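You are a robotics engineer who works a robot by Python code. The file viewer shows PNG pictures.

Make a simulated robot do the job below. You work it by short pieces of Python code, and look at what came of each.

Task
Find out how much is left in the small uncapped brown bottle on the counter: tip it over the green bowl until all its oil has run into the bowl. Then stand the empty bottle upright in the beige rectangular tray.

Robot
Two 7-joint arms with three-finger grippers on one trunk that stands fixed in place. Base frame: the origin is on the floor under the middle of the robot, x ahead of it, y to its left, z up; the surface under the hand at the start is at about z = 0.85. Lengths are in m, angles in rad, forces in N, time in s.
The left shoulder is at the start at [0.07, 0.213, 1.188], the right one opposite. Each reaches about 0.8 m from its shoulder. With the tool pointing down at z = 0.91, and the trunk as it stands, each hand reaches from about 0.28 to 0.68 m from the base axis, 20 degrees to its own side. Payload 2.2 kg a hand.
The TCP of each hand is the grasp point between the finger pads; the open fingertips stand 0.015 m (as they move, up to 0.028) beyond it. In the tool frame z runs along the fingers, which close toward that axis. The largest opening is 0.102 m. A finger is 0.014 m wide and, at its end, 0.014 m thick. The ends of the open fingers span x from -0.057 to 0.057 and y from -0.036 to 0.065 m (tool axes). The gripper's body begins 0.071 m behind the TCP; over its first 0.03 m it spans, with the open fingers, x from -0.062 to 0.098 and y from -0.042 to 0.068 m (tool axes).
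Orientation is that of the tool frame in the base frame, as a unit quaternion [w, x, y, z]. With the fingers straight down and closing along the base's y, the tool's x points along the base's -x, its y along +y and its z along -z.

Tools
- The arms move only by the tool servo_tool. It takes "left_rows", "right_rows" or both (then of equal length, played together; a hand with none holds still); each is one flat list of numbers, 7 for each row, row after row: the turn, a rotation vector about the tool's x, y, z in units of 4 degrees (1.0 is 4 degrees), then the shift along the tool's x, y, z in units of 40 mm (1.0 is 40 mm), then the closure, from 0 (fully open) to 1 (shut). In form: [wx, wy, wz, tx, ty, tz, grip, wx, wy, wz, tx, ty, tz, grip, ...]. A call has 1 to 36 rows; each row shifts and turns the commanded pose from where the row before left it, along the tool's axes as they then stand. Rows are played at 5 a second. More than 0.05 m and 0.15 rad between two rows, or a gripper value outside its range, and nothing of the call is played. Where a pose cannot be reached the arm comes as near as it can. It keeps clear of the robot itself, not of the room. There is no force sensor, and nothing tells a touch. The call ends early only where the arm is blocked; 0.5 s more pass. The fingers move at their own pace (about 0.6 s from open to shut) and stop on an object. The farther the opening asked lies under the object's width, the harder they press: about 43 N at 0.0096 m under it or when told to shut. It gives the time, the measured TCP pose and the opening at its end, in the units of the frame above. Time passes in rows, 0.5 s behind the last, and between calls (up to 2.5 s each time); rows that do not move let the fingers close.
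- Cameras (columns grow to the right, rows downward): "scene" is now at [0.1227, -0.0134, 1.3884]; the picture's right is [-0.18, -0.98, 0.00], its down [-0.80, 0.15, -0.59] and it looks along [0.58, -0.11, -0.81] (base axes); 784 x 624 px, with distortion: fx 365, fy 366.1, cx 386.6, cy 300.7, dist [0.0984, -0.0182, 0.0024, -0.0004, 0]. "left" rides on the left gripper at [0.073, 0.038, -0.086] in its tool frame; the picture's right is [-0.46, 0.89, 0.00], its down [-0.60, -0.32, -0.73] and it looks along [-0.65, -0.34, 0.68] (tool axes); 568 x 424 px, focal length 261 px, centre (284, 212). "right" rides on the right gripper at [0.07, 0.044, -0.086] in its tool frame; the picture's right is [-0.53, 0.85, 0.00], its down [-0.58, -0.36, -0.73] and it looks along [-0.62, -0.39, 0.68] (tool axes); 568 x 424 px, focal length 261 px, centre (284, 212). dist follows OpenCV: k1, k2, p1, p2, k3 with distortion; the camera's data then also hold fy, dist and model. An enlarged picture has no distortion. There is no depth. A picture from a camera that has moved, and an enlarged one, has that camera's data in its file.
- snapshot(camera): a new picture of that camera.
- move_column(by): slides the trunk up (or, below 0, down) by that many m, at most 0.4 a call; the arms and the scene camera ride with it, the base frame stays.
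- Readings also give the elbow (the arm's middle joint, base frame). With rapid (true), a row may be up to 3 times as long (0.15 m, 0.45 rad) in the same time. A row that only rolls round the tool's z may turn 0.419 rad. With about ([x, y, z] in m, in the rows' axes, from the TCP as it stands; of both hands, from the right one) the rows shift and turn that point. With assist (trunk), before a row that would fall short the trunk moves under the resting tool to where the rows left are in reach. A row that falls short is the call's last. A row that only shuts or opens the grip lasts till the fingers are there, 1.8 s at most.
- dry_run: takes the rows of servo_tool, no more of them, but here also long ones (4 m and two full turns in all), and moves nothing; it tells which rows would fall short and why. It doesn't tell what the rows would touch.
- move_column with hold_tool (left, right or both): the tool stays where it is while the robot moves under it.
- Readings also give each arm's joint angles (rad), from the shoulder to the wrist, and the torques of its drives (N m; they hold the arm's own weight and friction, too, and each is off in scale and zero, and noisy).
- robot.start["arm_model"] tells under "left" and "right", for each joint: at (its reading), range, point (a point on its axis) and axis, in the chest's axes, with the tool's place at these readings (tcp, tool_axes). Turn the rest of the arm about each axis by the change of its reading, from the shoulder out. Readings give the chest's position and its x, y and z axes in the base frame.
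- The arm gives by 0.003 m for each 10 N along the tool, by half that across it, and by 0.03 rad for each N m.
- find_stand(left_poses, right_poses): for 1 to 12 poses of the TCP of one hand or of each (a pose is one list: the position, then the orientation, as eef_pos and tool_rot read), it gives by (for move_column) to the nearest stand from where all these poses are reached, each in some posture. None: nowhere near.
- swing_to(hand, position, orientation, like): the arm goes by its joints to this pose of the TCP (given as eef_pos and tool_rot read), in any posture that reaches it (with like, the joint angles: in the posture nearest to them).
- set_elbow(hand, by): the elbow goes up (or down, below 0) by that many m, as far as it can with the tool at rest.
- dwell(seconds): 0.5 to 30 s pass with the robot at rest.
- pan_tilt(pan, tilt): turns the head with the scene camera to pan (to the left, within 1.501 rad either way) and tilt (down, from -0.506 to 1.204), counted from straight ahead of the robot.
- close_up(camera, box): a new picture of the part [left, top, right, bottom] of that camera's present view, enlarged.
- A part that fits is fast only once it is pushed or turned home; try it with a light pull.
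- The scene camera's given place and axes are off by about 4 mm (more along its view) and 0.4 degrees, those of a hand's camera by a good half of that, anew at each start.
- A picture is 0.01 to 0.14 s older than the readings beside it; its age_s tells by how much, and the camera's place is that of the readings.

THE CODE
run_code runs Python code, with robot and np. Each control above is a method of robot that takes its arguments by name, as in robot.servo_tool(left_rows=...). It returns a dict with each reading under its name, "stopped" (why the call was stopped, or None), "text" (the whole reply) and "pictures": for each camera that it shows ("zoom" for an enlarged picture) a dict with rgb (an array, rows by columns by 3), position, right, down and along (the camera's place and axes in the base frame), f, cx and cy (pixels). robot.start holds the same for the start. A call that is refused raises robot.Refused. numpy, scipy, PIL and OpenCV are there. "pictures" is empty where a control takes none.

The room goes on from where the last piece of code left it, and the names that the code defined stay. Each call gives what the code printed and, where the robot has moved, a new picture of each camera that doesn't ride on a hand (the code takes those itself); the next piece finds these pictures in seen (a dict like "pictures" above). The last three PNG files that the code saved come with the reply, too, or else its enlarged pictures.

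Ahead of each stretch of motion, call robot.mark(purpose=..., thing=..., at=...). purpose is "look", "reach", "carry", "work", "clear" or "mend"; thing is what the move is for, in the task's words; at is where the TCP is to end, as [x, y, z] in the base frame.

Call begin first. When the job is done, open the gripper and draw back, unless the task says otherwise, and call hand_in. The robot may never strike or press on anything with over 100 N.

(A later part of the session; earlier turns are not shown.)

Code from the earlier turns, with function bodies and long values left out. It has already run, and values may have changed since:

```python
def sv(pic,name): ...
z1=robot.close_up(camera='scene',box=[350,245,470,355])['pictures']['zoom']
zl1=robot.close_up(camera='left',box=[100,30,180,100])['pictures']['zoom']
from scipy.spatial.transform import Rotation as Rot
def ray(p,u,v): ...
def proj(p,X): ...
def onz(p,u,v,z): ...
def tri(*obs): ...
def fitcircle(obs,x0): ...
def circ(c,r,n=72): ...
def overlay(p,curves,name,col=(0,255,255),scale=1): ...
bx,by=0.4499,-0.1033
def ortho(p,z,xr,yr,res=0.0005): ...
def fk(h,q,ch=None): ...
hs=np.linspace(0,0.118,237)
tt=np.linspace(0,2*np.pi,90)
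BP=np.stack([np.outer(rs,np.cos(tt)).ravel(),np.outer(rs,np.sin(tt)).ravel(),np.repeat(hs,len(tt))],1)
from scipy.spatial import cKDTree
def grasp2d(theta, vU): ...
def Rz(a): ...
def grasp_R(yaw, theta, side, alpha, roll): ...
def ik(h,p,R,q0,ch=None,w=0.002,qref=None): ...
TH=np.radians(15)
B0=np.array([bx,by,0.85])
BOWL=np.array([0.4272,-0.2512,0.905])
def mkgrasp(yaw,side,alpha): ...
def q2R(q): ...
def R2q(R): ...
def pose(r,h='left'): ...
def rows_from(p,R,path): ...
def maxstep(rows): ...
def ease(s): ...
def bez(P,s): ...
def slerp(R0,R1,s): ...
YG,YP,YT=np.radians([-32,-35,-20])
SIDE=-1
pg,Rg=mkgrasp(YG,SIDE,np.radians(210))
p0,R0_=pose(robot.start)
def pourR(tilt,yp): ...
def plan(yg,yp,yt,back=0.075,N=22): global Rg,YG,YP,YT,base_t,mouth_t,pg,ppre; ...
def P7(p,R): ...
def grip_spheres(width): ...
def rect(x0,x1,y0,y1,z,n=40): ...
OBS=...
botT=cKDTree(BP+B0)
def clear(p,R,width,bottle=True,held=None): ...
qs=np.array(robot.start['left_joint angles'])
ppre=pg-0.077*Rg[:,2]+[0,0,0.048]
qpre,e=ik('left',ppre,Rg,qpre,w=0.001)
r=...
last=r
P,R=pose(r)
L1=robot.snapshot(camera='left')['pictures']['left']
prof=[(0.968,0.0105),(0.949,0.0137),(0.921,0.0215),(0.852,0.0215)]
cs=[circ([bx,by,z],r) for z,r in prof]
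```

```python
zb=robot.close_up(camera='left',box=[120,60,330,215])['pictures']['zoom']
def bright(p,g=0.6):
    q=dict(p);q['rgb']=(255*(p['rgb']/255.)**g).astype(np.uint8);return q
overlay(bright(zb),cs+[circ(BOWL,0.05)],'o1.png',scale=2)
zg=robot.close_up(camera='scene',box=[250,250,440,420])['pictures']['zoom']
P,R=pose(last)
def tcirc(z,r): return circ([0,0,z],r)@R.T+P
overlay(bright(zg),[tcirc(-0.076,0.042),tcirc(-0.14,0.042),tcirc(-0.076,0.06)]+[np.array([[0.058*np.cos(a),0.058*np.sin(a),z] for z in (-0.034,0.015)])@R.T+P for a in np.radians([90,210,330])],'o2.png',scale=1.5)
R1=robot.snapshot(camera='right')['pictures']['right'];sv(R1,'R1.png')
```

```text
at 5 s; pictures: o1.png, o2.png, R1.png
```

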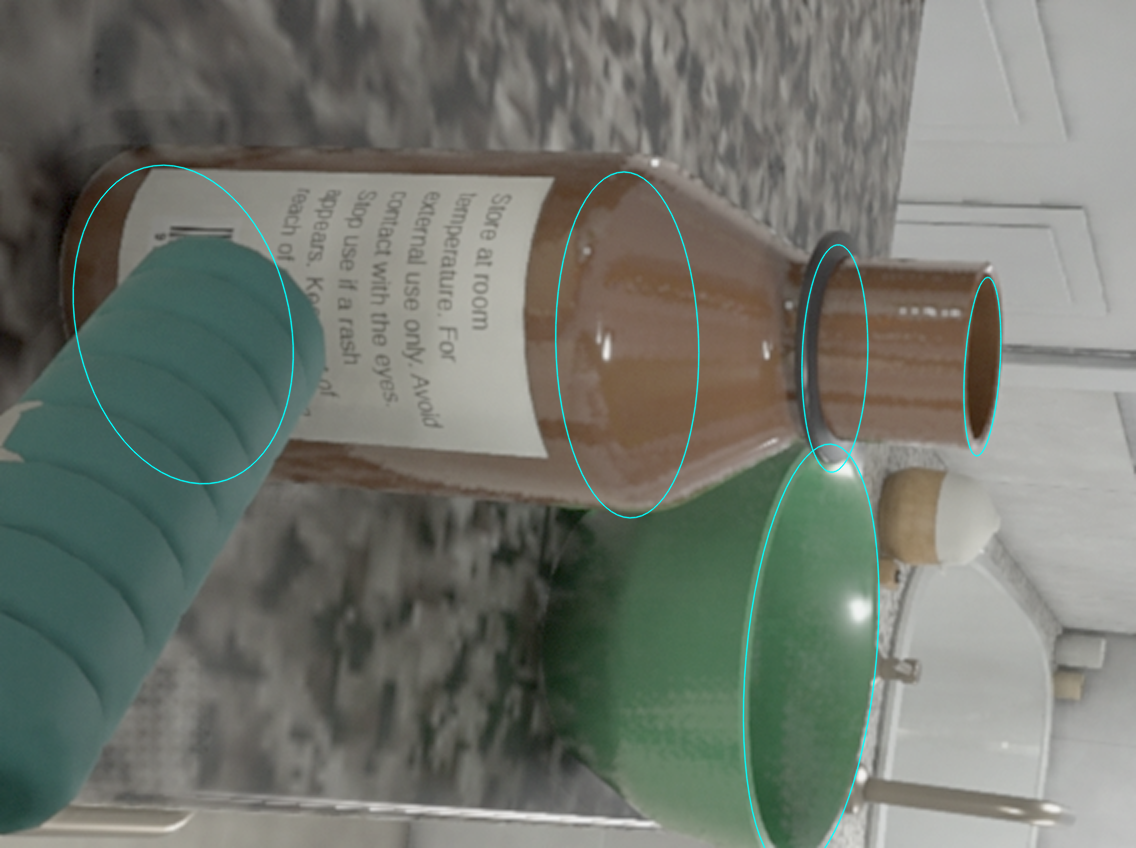

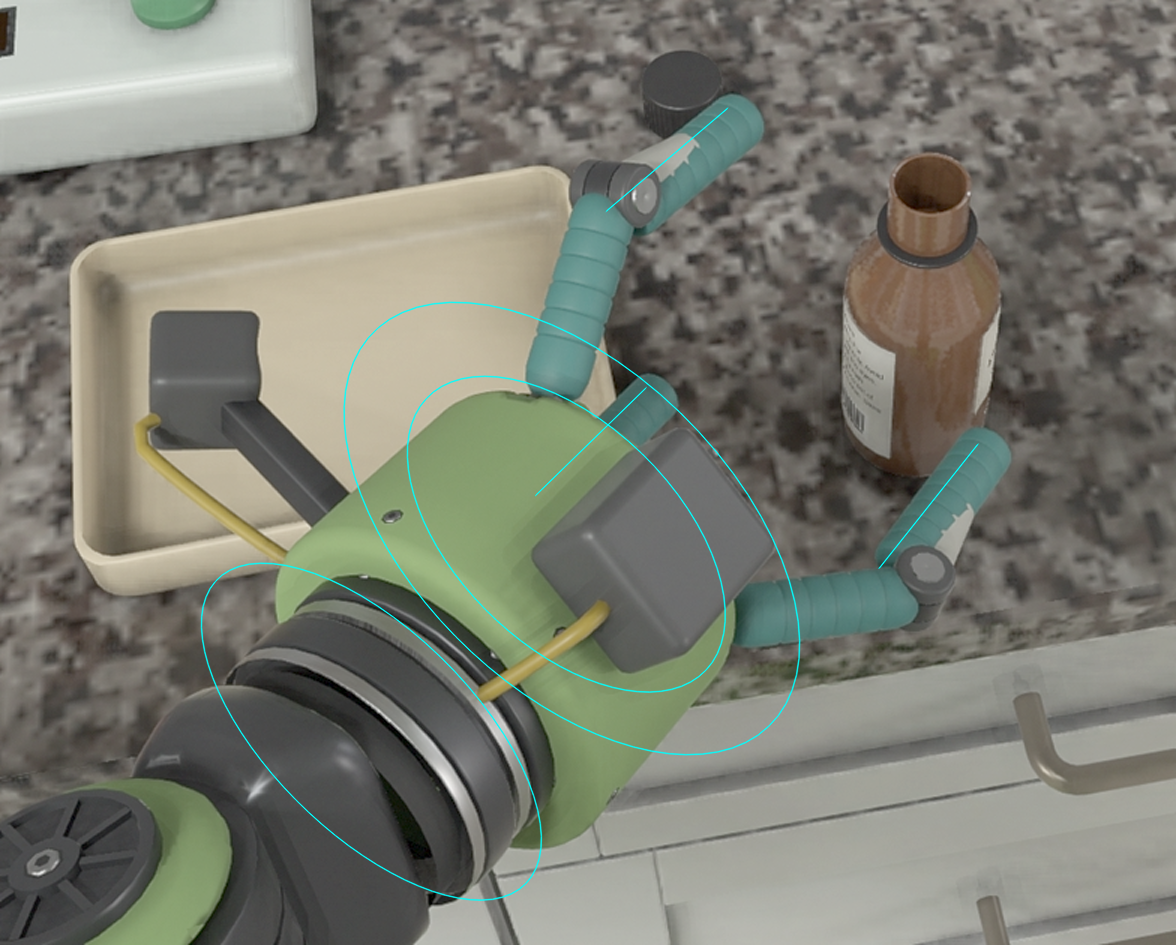

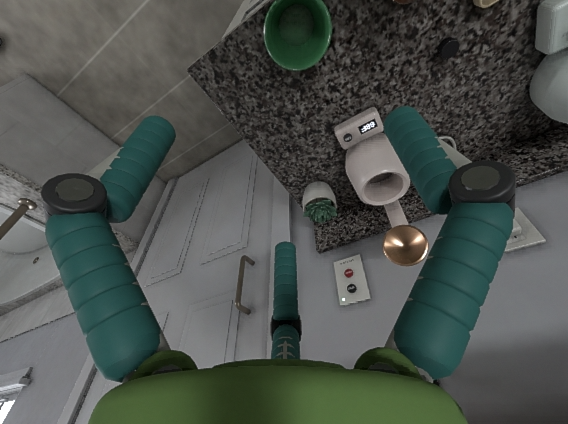

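```python
def triw(*obs):
    A=np.zeros((3,3));b=np.zeros(3);rs=[]
    for p,u,v,w in obs:
        o,d=ray(p,u,v);M=np.eye(3)-np.outer(d,d);A+=w*M;b+=w*M@o;rs.append((o,M))
    X=np.linalg.solve(A,b)
    return X,np.array([np.linalg.norm(M@(X-o)) for o,M in rs])
M,e=triw((zb,491.5,176.5,4),(z1,374,215,1),(zl1,175,324,1));print(M,e)
bx,by=M[0],M[1];B0=np.array([bx,by,0.85])
PROF=np.array([(0.0,0.020),(0.003,0.022),(0.072,0.022),(0.077,0.0205),(0.096,0.0107),(0.0975,0.0139),(0.100,0.0139),(0.1005,0.0107),(0.118,0.0107)])
rs=np.interp(hs,PROF[:,0],PROF[:,1])
BP=np.stack([np.outer(rs,np.cos(tt)).ravel(),np.outer(rs,np.sin(tt)).ravel(),np.repeat(hs,len(tt))],1);botT=cKDTree(BP+B0)
x,f,e=grasp2d(TH,0.093*np.cos(TH));print(x[0],x[1]/np.cos(TH),np.degrees(x[2]),2*(x[3]-0.007))
overlay(bright(zb),[circ([bx,by,0.85+h],r) for h,r in PROF],'o1.png',scale=2)
_gs=grip_spheres
def grip_spheres(width):
    S=list(_gs(width))
    for a in np.radians([135,150,165,180,195]):
        for z in (-0.08,-0.095,-0.11): S.append([0.055*np.cos(a),0.055*np.sin(a),z,0.012])
    return np.array(S)
appr,rest=plan(-42,-48,-35)
P,R=pose(last)
print(pg,clear(pg,Rg,0.08))
print(robot.dry_run(left_rows=rows_from(P,R,rest))['text'])
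```

```text
[ 0.4511 -0.1031  0.9677] [0.0005 0.0011 0.0017]
0.006770605064144899 0.05833889464023953 7.9734276599827485 0.05823235142389227
[ 0.4557 -0.0981  0.909 ] {'tray': 0.0228, 'bowl': 0.0522, 'machine': 0.136, 'counter': 0.0114, 'bottle': 0.004}
every row is in reach
at 5 s; pictures: scene, o1.png
```

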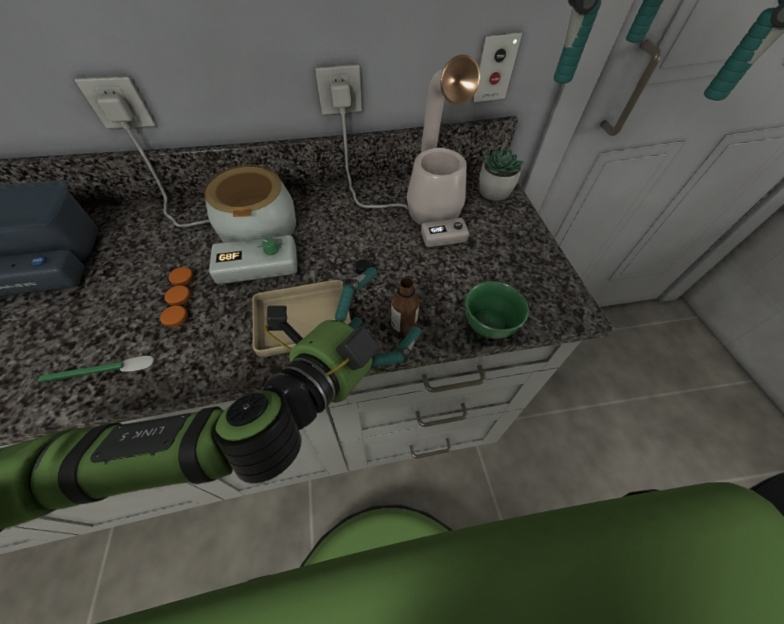

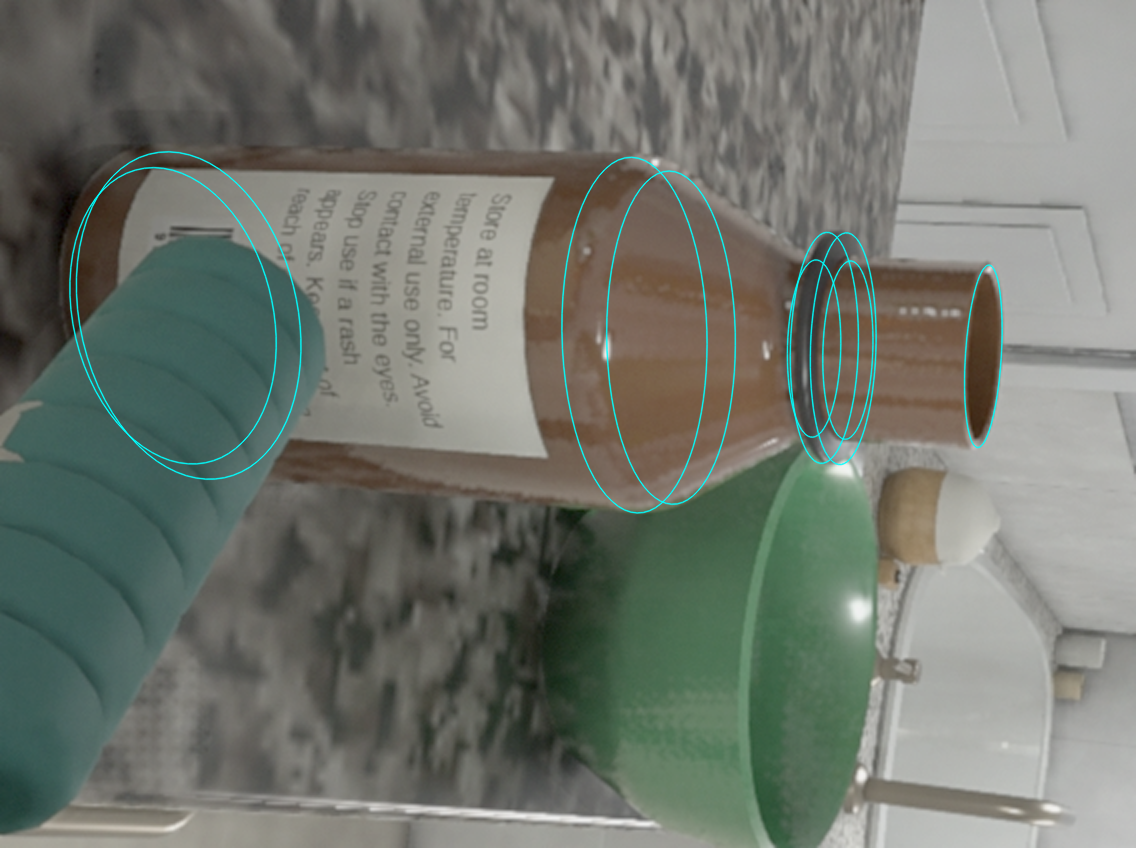

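```python
ROLL=np.radians(7.9)
appr,rest=plan(-42,-48,-35)
P,R=pose(last)
N=9;path=[]
for i in range(1,N+1):
    s=ease(i/N)
    path.append((bez([P,pg-0.045*Rg[:,2]+[0,0,0.005],pg],s),slerp(R,Rg,s),0.2*min(1,i/3)))
rows=rows_from(P,R,path);print(maxstep(rows))
robot.mark(purpose='reach',thing='small uncapped brown bottle',at=[float(v) for v in pg])
last=robot.servo_tool(left_rows=rows)
def rep(r,pt=None,Rt=None):
    P,R=pose(r);print('stopped',r['stopped'],'t',r['t'],'pos',P,'width',r['left_width'],'q',r['left_joint angles'],'tau',r['left_joint torques'],'chest',r['chest position'])
    if pt is not None: print('err',P-pt,np.degrees(Rot.from_matrix(Rt.T@R).as_rotvec()))
rep(last,pg,Rg)
L2=robot.snapshot(camera='left')['pictures']['left']
cs=[circ([bx,by,0.85+h],r) for h,r in PROF[[1,2,5,8]]]
overlay(bright(L2),cs,'o1.png',scale=2)
zg=robot.close_up(camera='scene',box=[340,255,460,365])['pictures']['zoom']
overlay(bright(zg),[],'o2.png',scale=1.2)
```

```text
(np.float64(0.0008557848921467793), np.float64(0.016982680933010186))
stopped None t 6.9 pos [ 0.4535 -0.0998  0.9075] width 0.0798 q [0.737, 0.44, -1.506, 1.983, -0.424, -0.819, 0.106] tau [10.45, -2.78, 5.69, 7.5, -0.36, 0.65, 0.05] chest [-0.0009, -0.0, 1.1871]
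err [-0.0022 -0.0017 -0.0015] [-0.0583 -0.0264 -0.2884]
at 7 s; pictures: scene, o1.png, o2.png
```

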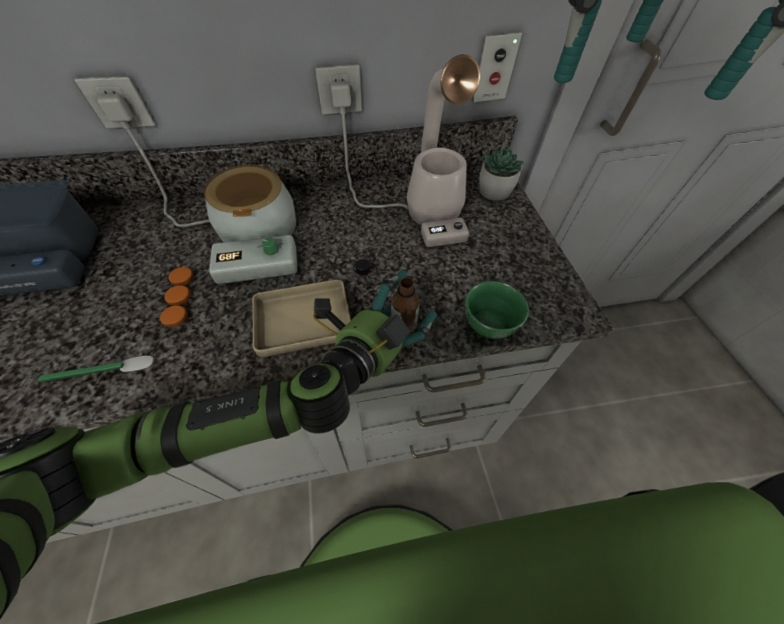

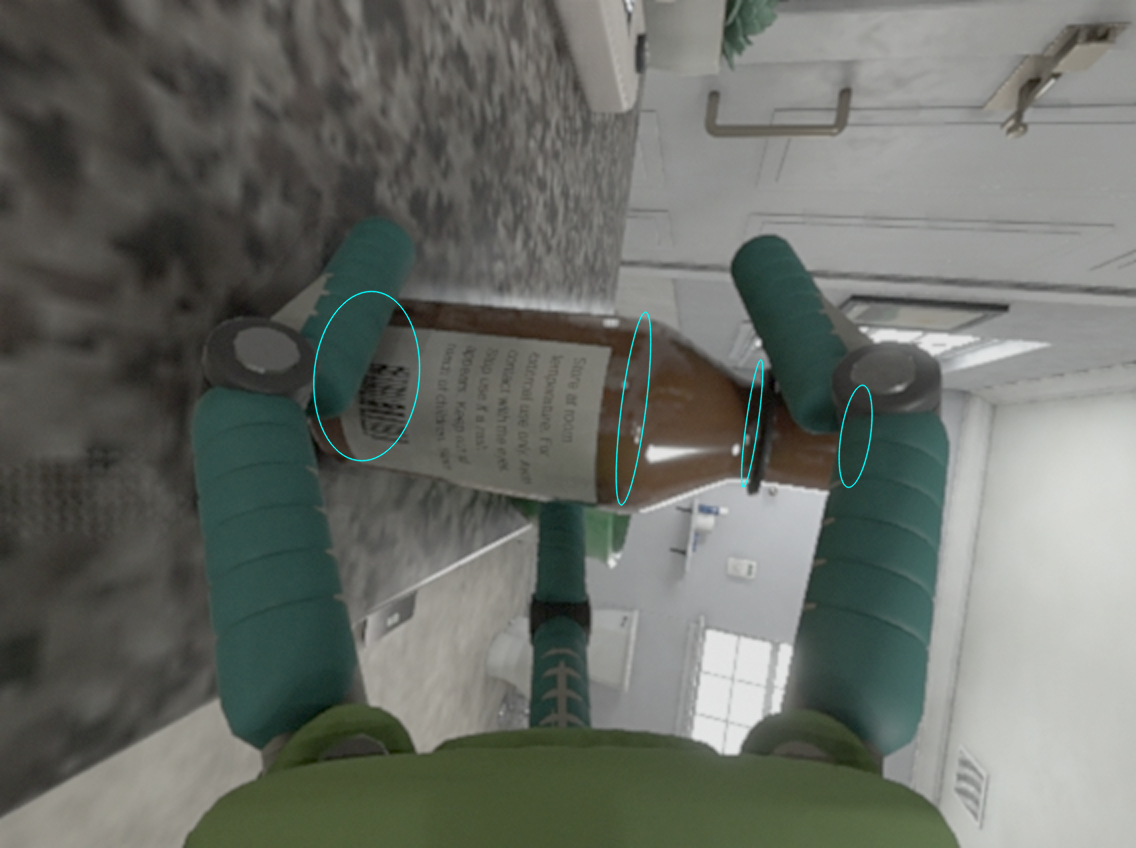

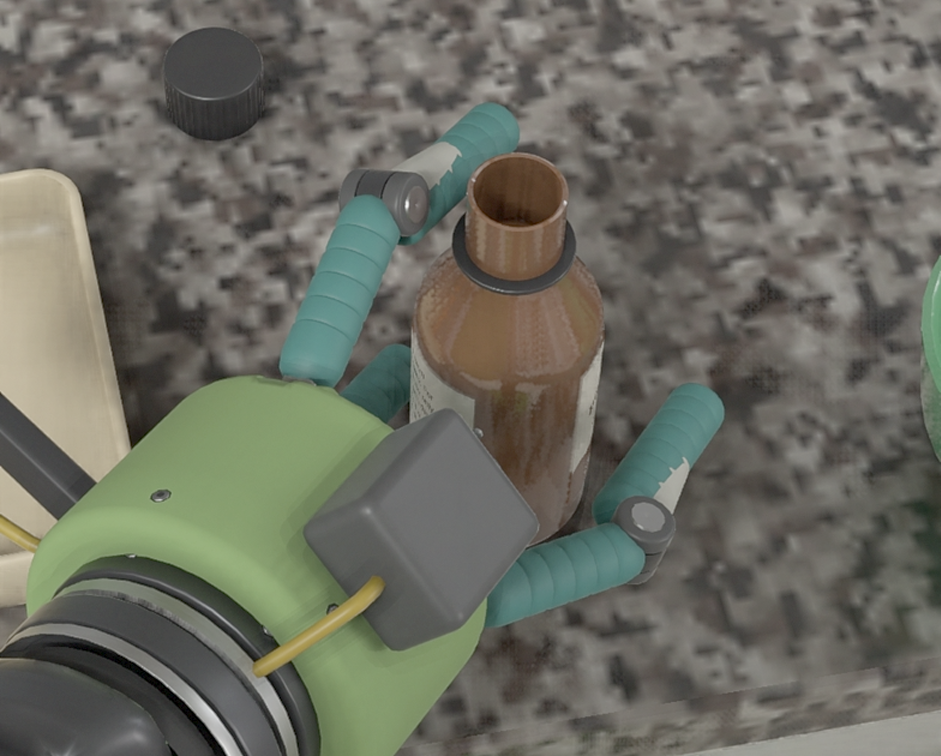

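```python
Pm,Rm=pose(last)
# rows go on from the commanded pose, so keep track of it
P_pre,R_pre=P,R
Rg_old=grasp_R(YG,TH,SIDE,np.radians(210),np.radians(7.5))
cmdP=ppre+(pg-P_pre);cmdR=Rg_old@R_pre.T@Rg
print(cmdP-pg,np.degrees(Rot.from_matrix(Rg.T@cmdR).as_rotvec()))
def go(path,**k):
    global cmdP,cmdR,last
    rows=rows_from(cmdP,cmdR,path);a,b=maxstep(rows);assert a<0.15 and b<0.05,(a,b)
    last=robot.servo_tool(left_rows=rows,**k);cmdP,cmdR=path[-1][0],path[-1][1]
    rep(last,cmdP,cmdR);return last
tg=pg+np.array([0.0003,0.0003,0])
go([(tg,Rg,g) for g in (0.28,0.35,0.41,0.46,0.52,0.52)])
L3=robot.snapshot(camera='left')['pictures']['left']
overlay(bright(L3),cs,'o1.png',scale=2)
zg=robot.close_up(camera='scene',box=[340,255,460,365])['pictures']['zoom']
overlay(bright(zg),cs,'o2.png',scale=1.2)
```

```text
[ 0.0017 -0.0024 -0.0495] [ 0.0584  0.0262 -0.1116]
stopped None t 8.8 pos [ 0.4522 -0.0974  0.957 ] width 0.0464 q [0.829, 0.45, -1.478, 2.11, -0.265, -0.929, 0.023] tau [10.57, -2.0, 5.72, 6.77, -0.53, 0.88, 0.2] chest [-0.0008, -0.0001, 1.1871]
err [-0.0038  0.0004  0.048 ] [ 0.0841  0.0102 -0.2205]
at 9 s; pictures: scene, o1.png, o2.png
```

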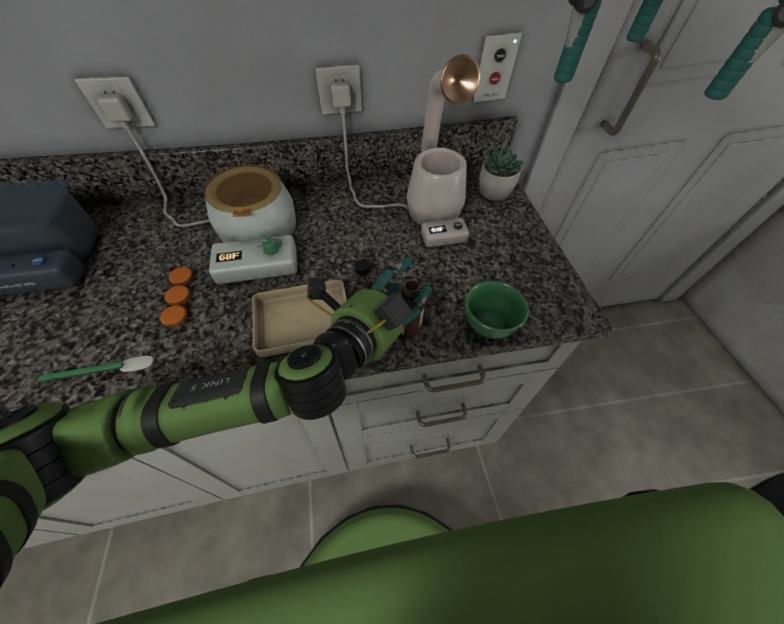

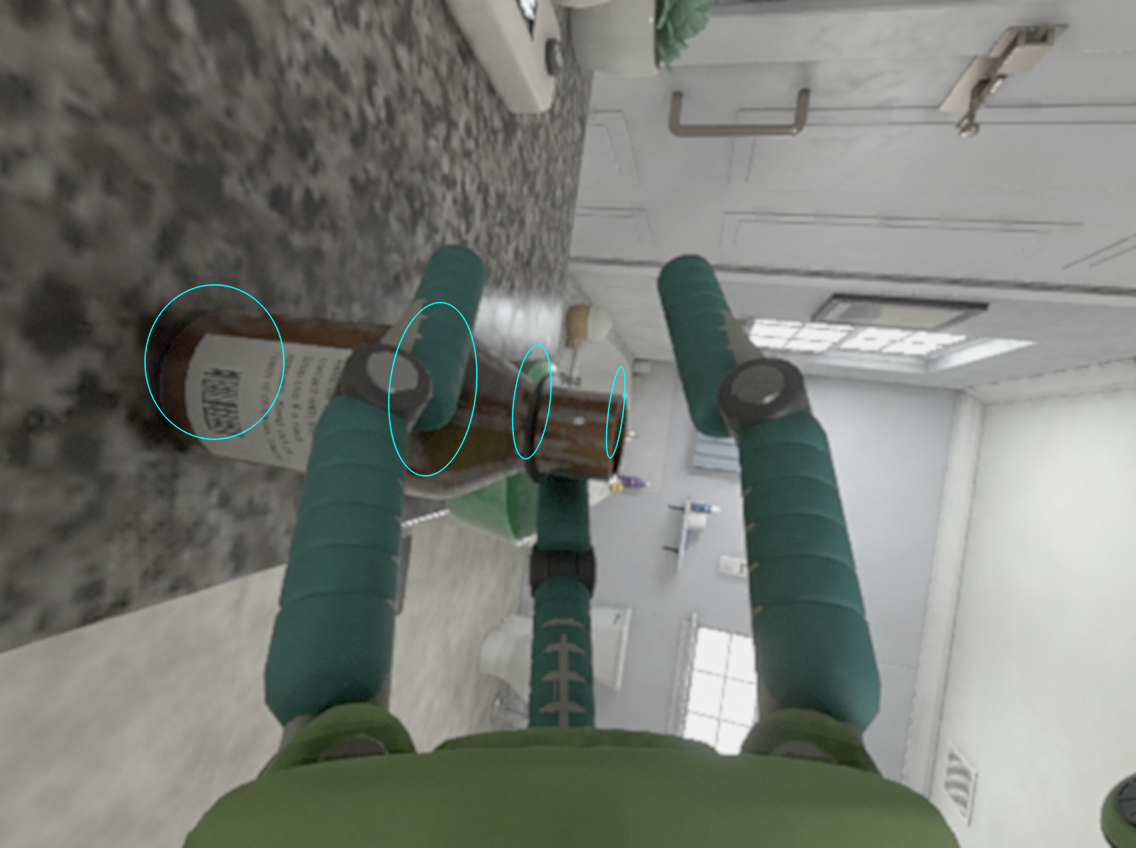

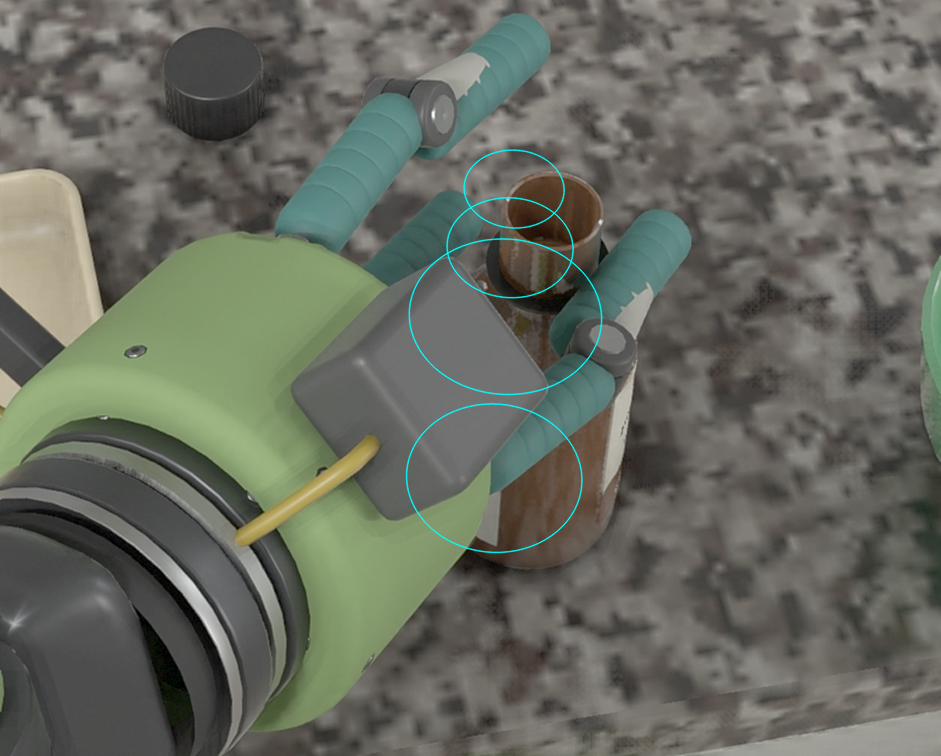

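```python
Pm,Rm=pose(last)
cmdP,cmdR=Pm.copy(),Rm.copy()
zb2=robot.close_up(camera='left',box=[60,120,340,290])['pictures']['zoom']
zs2=robot.close_up(camera='scene',box=[380,268,440,342])['pictures']['zoom']
# old scene offset: where the scene camera saw the mouth against the fused estimate
off=M-onz(z1,374,215,M[2]);print('scene offset',off)
m_s=onz(zg,554/1.2,210/1.2,M[2])+off;print('scene',m_s)
m,e=triw((zg,554/1.2,210/1.2,1),(L3,619/2,435/2,4));print(m,e)
cs2=[circ([m[0],m[1],0.85+h],r) for h,r in PROF[[1,2,5,8]]]
overlay(bright(zb2),cs2,'o1.png',scale=2);overlay(bright(zs2),cs2,'o2.png',scale=1.3)
```

```text
scene offset [0.0005 0.001  0.    ]
scene [ 0.4445 -0.1094  0.9677]
[ 0.4455 -0.1106  0.9681] [0.0015 0.0004]
at 9 s; pictures: o1.png, o2.png
```

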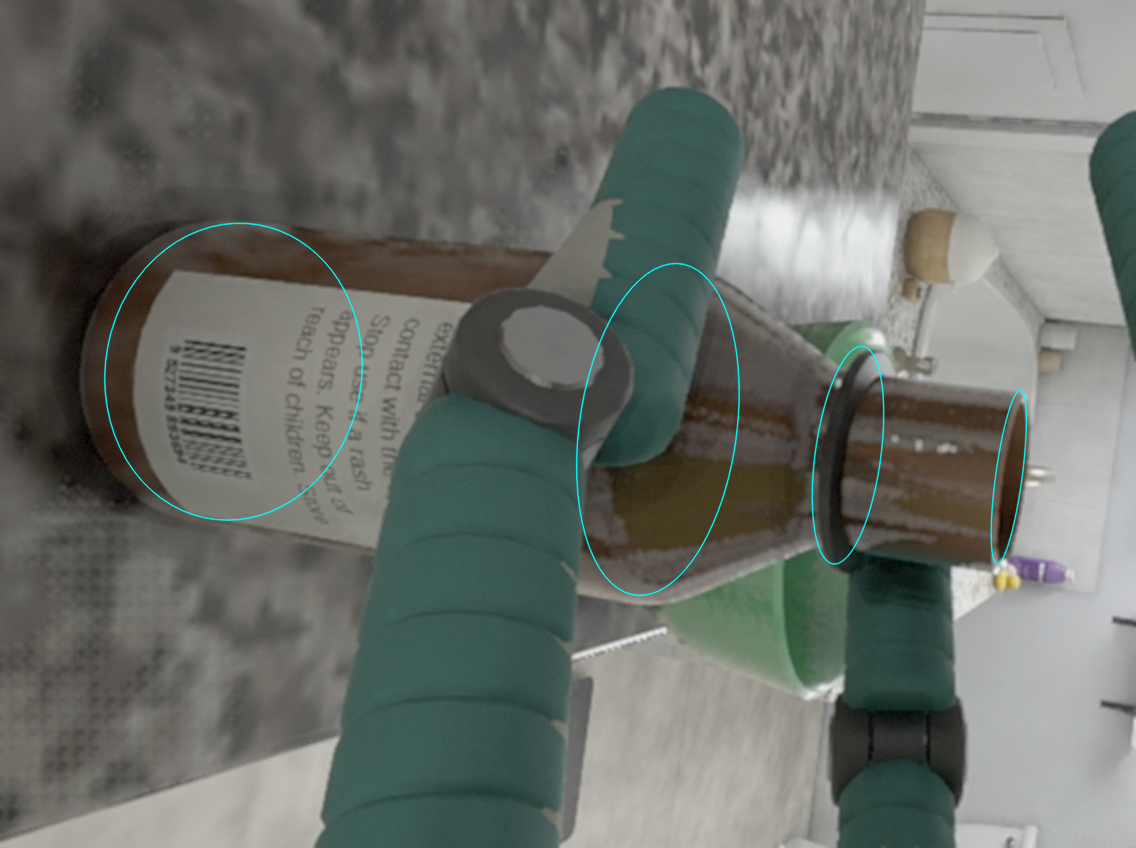

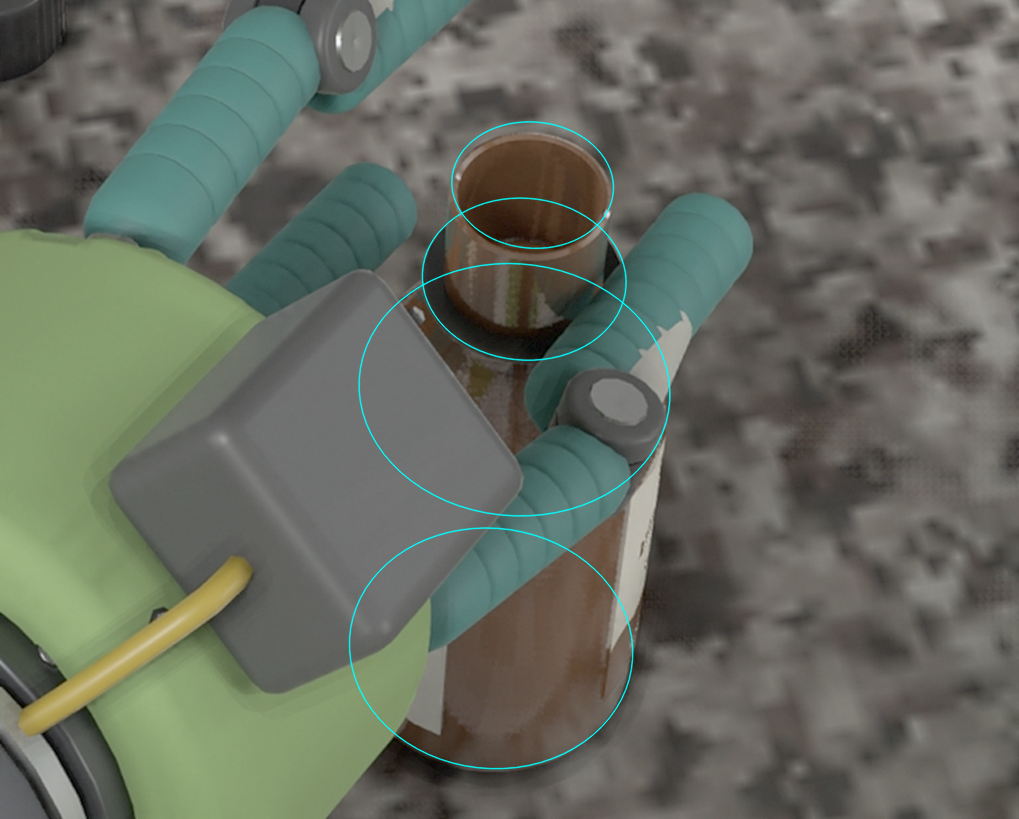

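```python
bx,by=0.4447,-0.1097;B0=np.array([bx,by,0.85]);botT=cKDTree(BP+B0)
pg,Rg=mkgrasp(YG,SIDE,np.radians(210));print(pg)
Pm,Rm=pose(last);cmdP,cmdR=Pm.copy(),Rm.copy()
path=[(Pm,Rm,0.35),(Pm,Rm,0.2),(Pm,Rm,0.2)]
N=6
for i in range(1,N+1):
    s=ease(i/N)
    path.append((bez([Pm,np.r_[pg[:2],Pm[2]-0.005],pg],s),slerp(Rm,Rg,s),0.2))
cl=[clear(p,R,0.08) for p,R,g in path]
for (p,R,g),c in zip(path,cl): print(p,c)
assert min(min(c.values()) for c in cl)>0.003
robot.mark(purpose='mend',thing='small uncapped brown bottle',at=[float(v) for v in pg])
go(path)
L4=robot.snapshot(camera='left')['pictures']['left']
cs=[circ([bx,by,0.85+h],r) for h,r in PROF[[1,2,5,8]]]
overlay(bright(L4),cs,'o1.png',scale=2)
zg=robot.close_up(camera='scene',box=[340,255,460,365])['pictures']['zoom']
overlay(bright(zg),cs,'o2.png',scale=1.2)
```

```text
[ 0.4493 -0.1046  0.909 ]
[ 0.4522 -0.0974  0.957 ] {'tray': 0.0487, 'bowl': 0.0647, 'machine': 0.1566, 'counter': 0.0595, 'bottle': 0.0111}
[ 0.4522 -0.0974  0.957 ] {'tray': 0.0487, 'bowl': 0.0647, 'machine': 0.1566, 'counter': 0.0595, 'bottle': 0.0111}
[ 0.4522 -0.0974  0.957 ] {'tray': 0.0487, 'bowl': 0.0647, 'machine': 0.1566, 'counter': 0.0595, 'bottle': 0.0111}
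[ 0.4518 -0.0984  0.9561] {'tray': 0.0485, 'bowl': 0.0633, 'machine': 0.1562, 'counter': 0.0585, 'bottle': 0.0121}
[ 0.4509 -0.1007  0.9519] {'tray': 0.0465, 'bowl': 0.0591, 'machine': 0.1552, 'counter': 0.0544, 'bottle': 0.0101}
[ 0.45   -0.1028  0.9425] {'tray': 0.0413, 'bowl': 0.0528, 'machine': 0.1537, 'counter': 0.045, 'bottle': 0.0079}
[ 0.4494 -0.1042  0.9287] {'tray': 0.0345, 'bowl': 0.0471, 'machine': 0.1502, 'counter': 0.0313, 'bottle': 0.0067}
[ 0.4493 -0.1046  0.9152] {'tray': 0.0304, 'bowl': 0.0455, 'machine': 0.1454, 'counter': 0.0177, 'bottle': 0.0062}
[ 0.4493 -0.1046  0.909 ] {'tray': 0.0295, 'bowl': 0.0455, 'machine': 0.1435, 'counter': 0.0116, 'bottle': 0.0038}
stopped None t 11.6 pos [ 0.449  -0.1046  0.9089] width 0.0795 q [0.73, 0.424, -1.508, 1.983, -0.44, -0.831, 0.103] tau [9.94, -1.92, 5.65, 6.96, -0.45, 0.72, 0.16] chest [-0.0008, -0.001, 1.188]
err [-0.0003  0.     -0.0001] [-0.3889  0.0243 -0.0034]
at 12 s; pictures: scene, o1.png, o2.png
```

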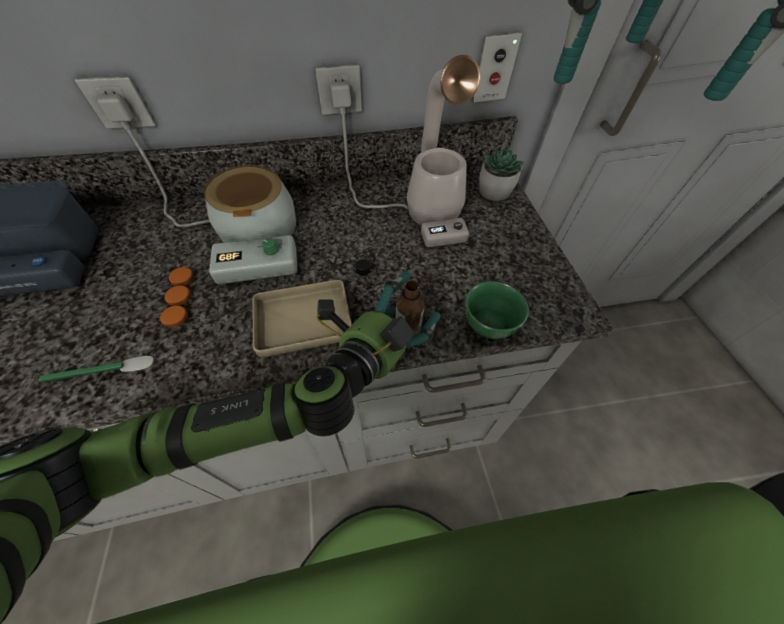

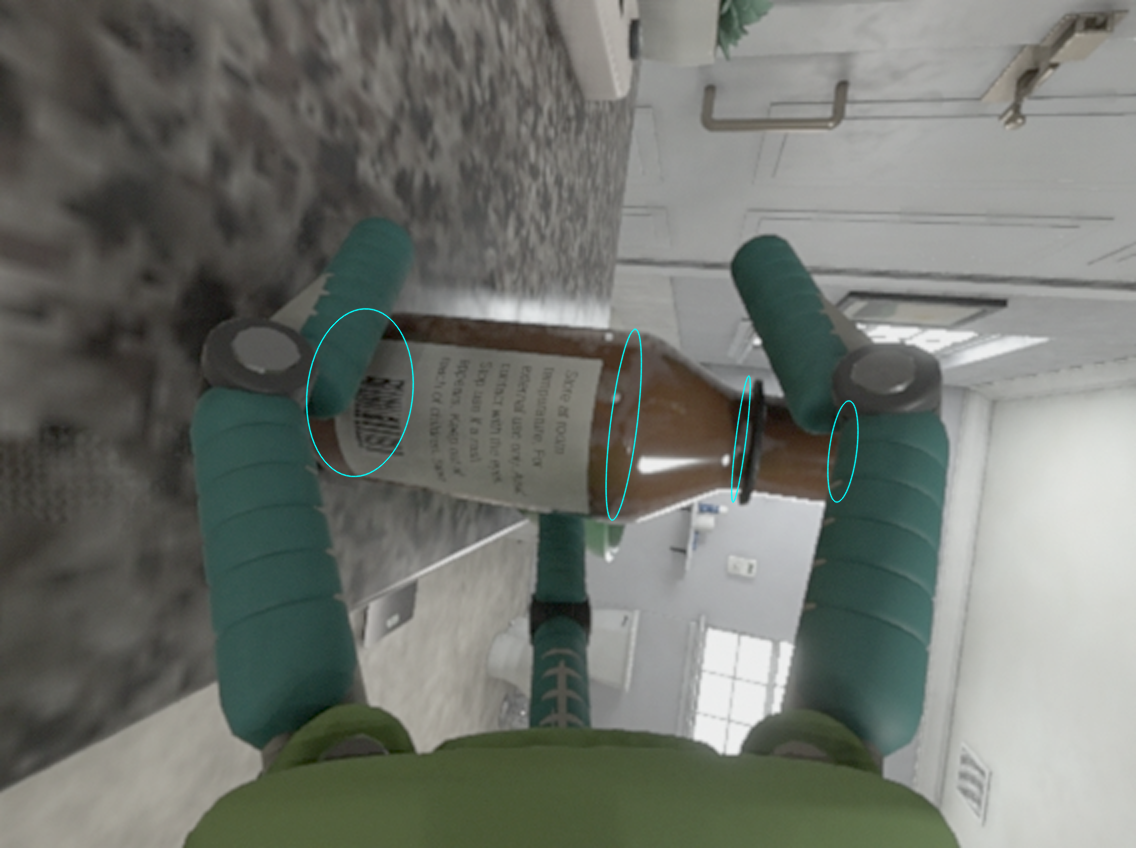

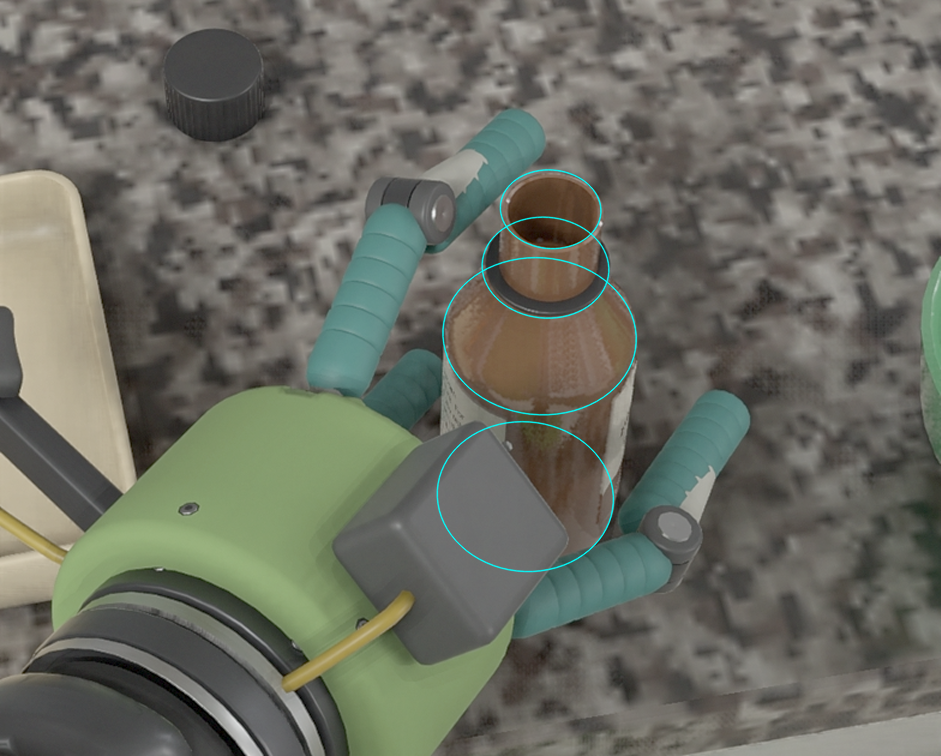

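```python
robot.mark(purpose='reach',thing='small uncapped brown bottle',at=[float(v) for v in pg])
go([(cmdP,cmdR,g) for g in (0.28,0.35,0.41,0.46,0.52,0.52)])
L5=robot.snapshot(camera='left')['pictures']['left']
overlay(bright(L5),cs,'o1.png',scale=2)
zg=robot.close_up(camera='scene',box=[340,255,460,365])['pictures']['zoom']
overlay(bright(zg),cs,'o2.png',scale=1.2)
```

```text
stopped None t 14.1 pos [ 0.449  -0.1046  0.9087] width 0.0531 q [0.735, 0.422, -1.513, 1.984, -0.431, -0.84, 0.091] tau [10.46, -2.11, 5.53, 7.7, -0.53, 0.69, 0.12] chest [-0.0009, -0.001, 1.188]
err [-0.0003  0.     -0.0003] [-0.1559  0.1627  0.3949]
at 14 s; pictures: scene, o1.png, o2.png
```

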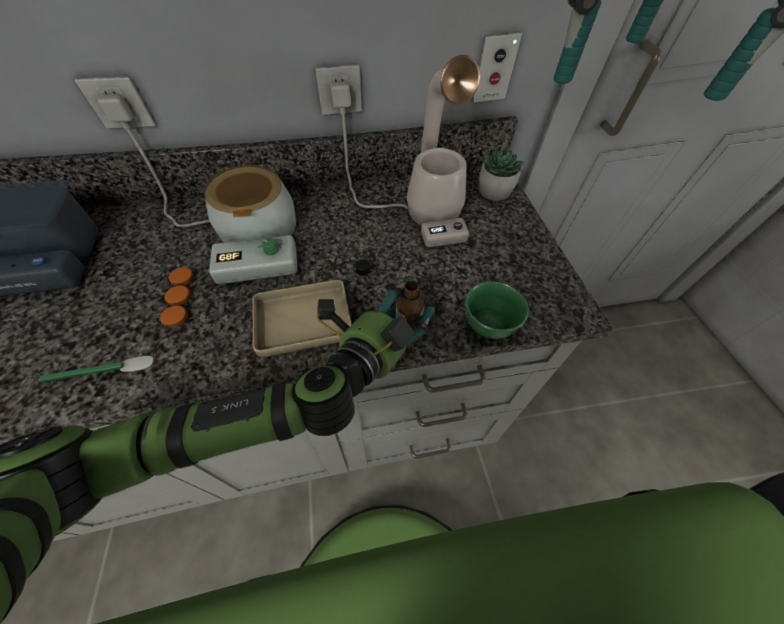

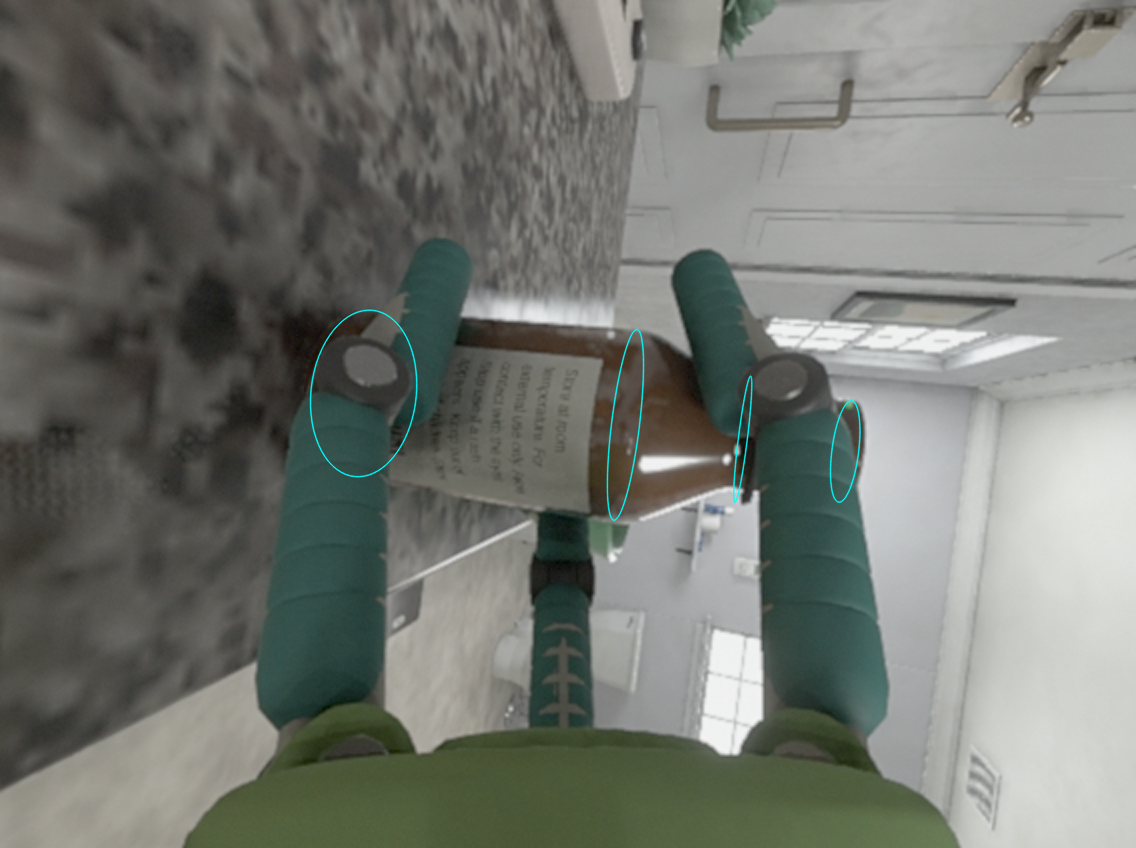

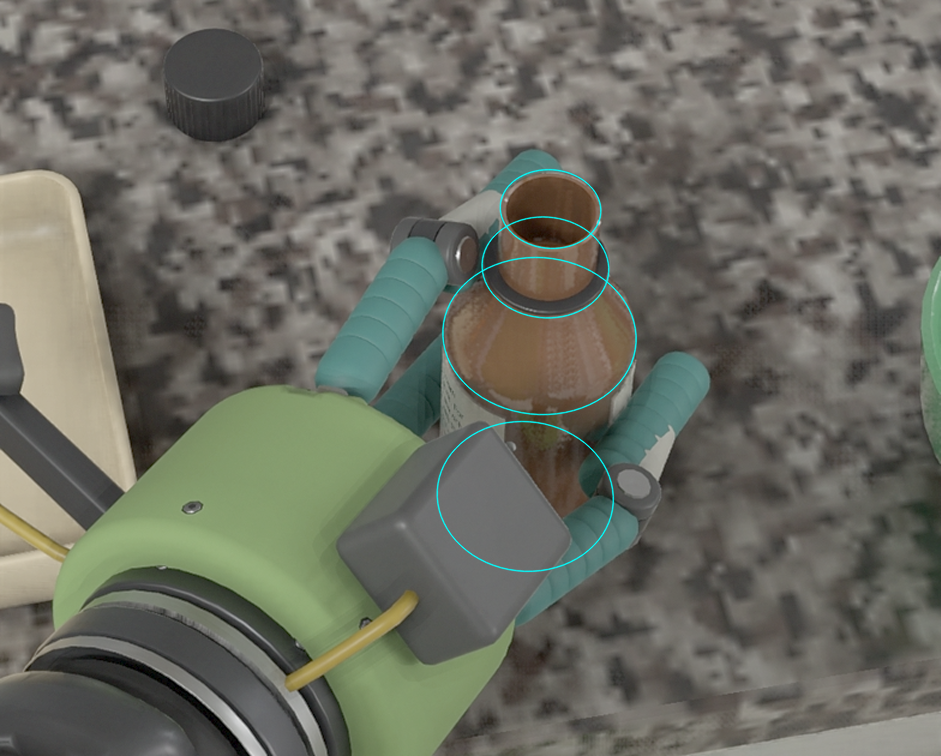

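```python
Pm,Rm=pose(last)
Rgr=Rm.copy();Pgr=Pm.copy()
base_t=Rm.T@(B0-Pm);axis_t=Rm.T@np.array([0,0,1.]);mouth_t=base_t+0.1185*axis_t
held=(BP[::7]+B0-Pm)@Rm
G=0.52
def poseAt(tilt,yaw,lip):
    # tilt about the horizontal heading; the lip is the low edge of the mouth
    Rb=Rz(yaw)@Rot.from_rotvec([np.radians(tilt),0,0]).as_matrix()
    R=Rb@Rz(-YG)@Rgr
    mouth=lip-Rb@np.array([0,-0.0107,0])
    return mouth-R@mouth_t,R
for yaw in (-42,-48):
  yp=np.radians(yaw);dvec=Rz(yp)@np.array([0,-1.,0]);print(yaw,dvec)
  for tilt in (0,15,30,45,60,75,90,105,120,135,145,155):
    out=[]
    for back in (0.02,0.01):
        for h in np.arange(-0.01,0.16,0.002):
            p,R=poseAt(tilt,yp,BOWL-back*dvec+[0,0,h]);c=clear(p,R,0.055,False,held)
            if min(c.values())>0.012:break
        out.append((back,round(h,3),min(c,key=c.get)))
    print(tilt,out,np.round(p,3))
```

```text
-42 [-0.6691 -0.7431  0.    ]
0 [(0.02, np.float64(0.134), 'bowl'), (0.01, np.float64(0.128), 'bowl')] [ 0.445 -0.231  0.973]
15 [(0.02, np.float64(0.13), 'bowl'), (0.01, np.float64(0.128), 'bowl')] [ 0.455 -0.22   0.98 ]
30 [(0.02, np.float64(0.102), 'bowl'), (0.01, np.float64(0.118), 'bowl')] [ 0.464 -0.21   0.98 ]
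45 [(0.02, np.float64(0.084), 'bowl'), (0.01, np.float64(0.084), 'bowl')] [ 0.47  -0.203  0.959]
60 [(0.02, np.float64(0.072), 'bowl'), (0.01, np.float64(0.076), 'bowl')] [ 0.474 -0.199  0.966]
75 [(0.02, np.float64(0.042), 'bowl'), (0.01, np.float64(0.058), 'bowl')] [ 0.475 -0.197  0.964]
90 [(0.02, np.float64(0.036), 'bowl'), (0.01, np.float64(0.042), 'bowl')] [ 0.474 -0.199  0.964]
105 [(0.02, np.float64(0.034), 'bowl'), (0.01, np.float64(0.036), 'bowl')] [ 0.469 -0.204  0.973]
120 [(0.02, np.float64(0.03), 'bowl'), (0.01, np.float64(0.034), 'bowl')] [ 0.463 -0.212  0.984]
135 [(0.02, np.float64(0.03), 'bowl'), (0.01, np.float64(0.032), 'bowl')] [ 0.454 -0.221  0.992]
145 [(0.02, np.float64(0.03), 'bowl'), (0.01, np.float64(0.032), 'bowl')] [ 0.447 -0.229  0.996]
155 [(0.02, np.float64(0.03), 'bowl'), (0.01, np.float64(0.032), 'bowl')] [ 0.44  -0.237  0.999]
-48 [-0.7431 -0.6691  0.    ]
0 [(0.02, np.float64(0.134), 'bowl'), (0.01, np.float64(0.13), 'bowl')] [ 0.447 -0.233  0.975]
15 [(0.02, np.float64(0.13), 'bowl'), (0.01, np.float64(0.128), 'bowl')] [ 0.458 -0.223  0.98 ]
30 [(0.02, np.float64(0.102), 'bowl'), (0.01, np.float64(0.118), 'bowl')] [ 0.468 -0.214  0.98 ]
45 [(0.02, np.float64(0.084), 'bowl'), (0.01, np.float64(0.084), 'bowl')] [ 0.475 -0.208  0.959]
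60 [(0.02, np.float64(0.072), 'bowl'), (0.01, np.float64(0.076), 'bowl')] [ 0.479 -0.204  0.966]
75 [(0.02, np.float64(0.042), 'bowl'), (0.01, np.float64(0.058), 'bowl')] [ 0.481 -0.203  0.964]
90 [(0.02, np.float64(0.036), 'bowl'), (0.01, np.float64(0.042), 'bowl')] [ 0.479 -0.204  0.964]
105 [(0.02, np.float64(0.034), 'bowl'), (0.01, np.float64(0.036), 'bowl')] [ 0.474 -0.209  0.973]
120 [(0.02, np.float64(0.03), 'bowl'), (0.01, np.float64(0.034), 'bowl')] [ 0.467 -0.216  0.984]
135 [(0.02, np.float64(0.03), 'bowl'), (0.01, np.float64(0.032), 'bowl')] [ 0.457 -0.224  0.992]
145 [(0.02, np.float64(0.03), 'bowl'), (0.01, np.float64(0.032), 'bowl')] [ 0.449 -0.231  0.996]
155 [(0.02, np.float64(0.03), 'bowl'), (0.01, np.float64(0.032), 'bowl')] [ 0.442 -0.238  0.999]
at 14 s; pictures: none, as the robot has not moved
```

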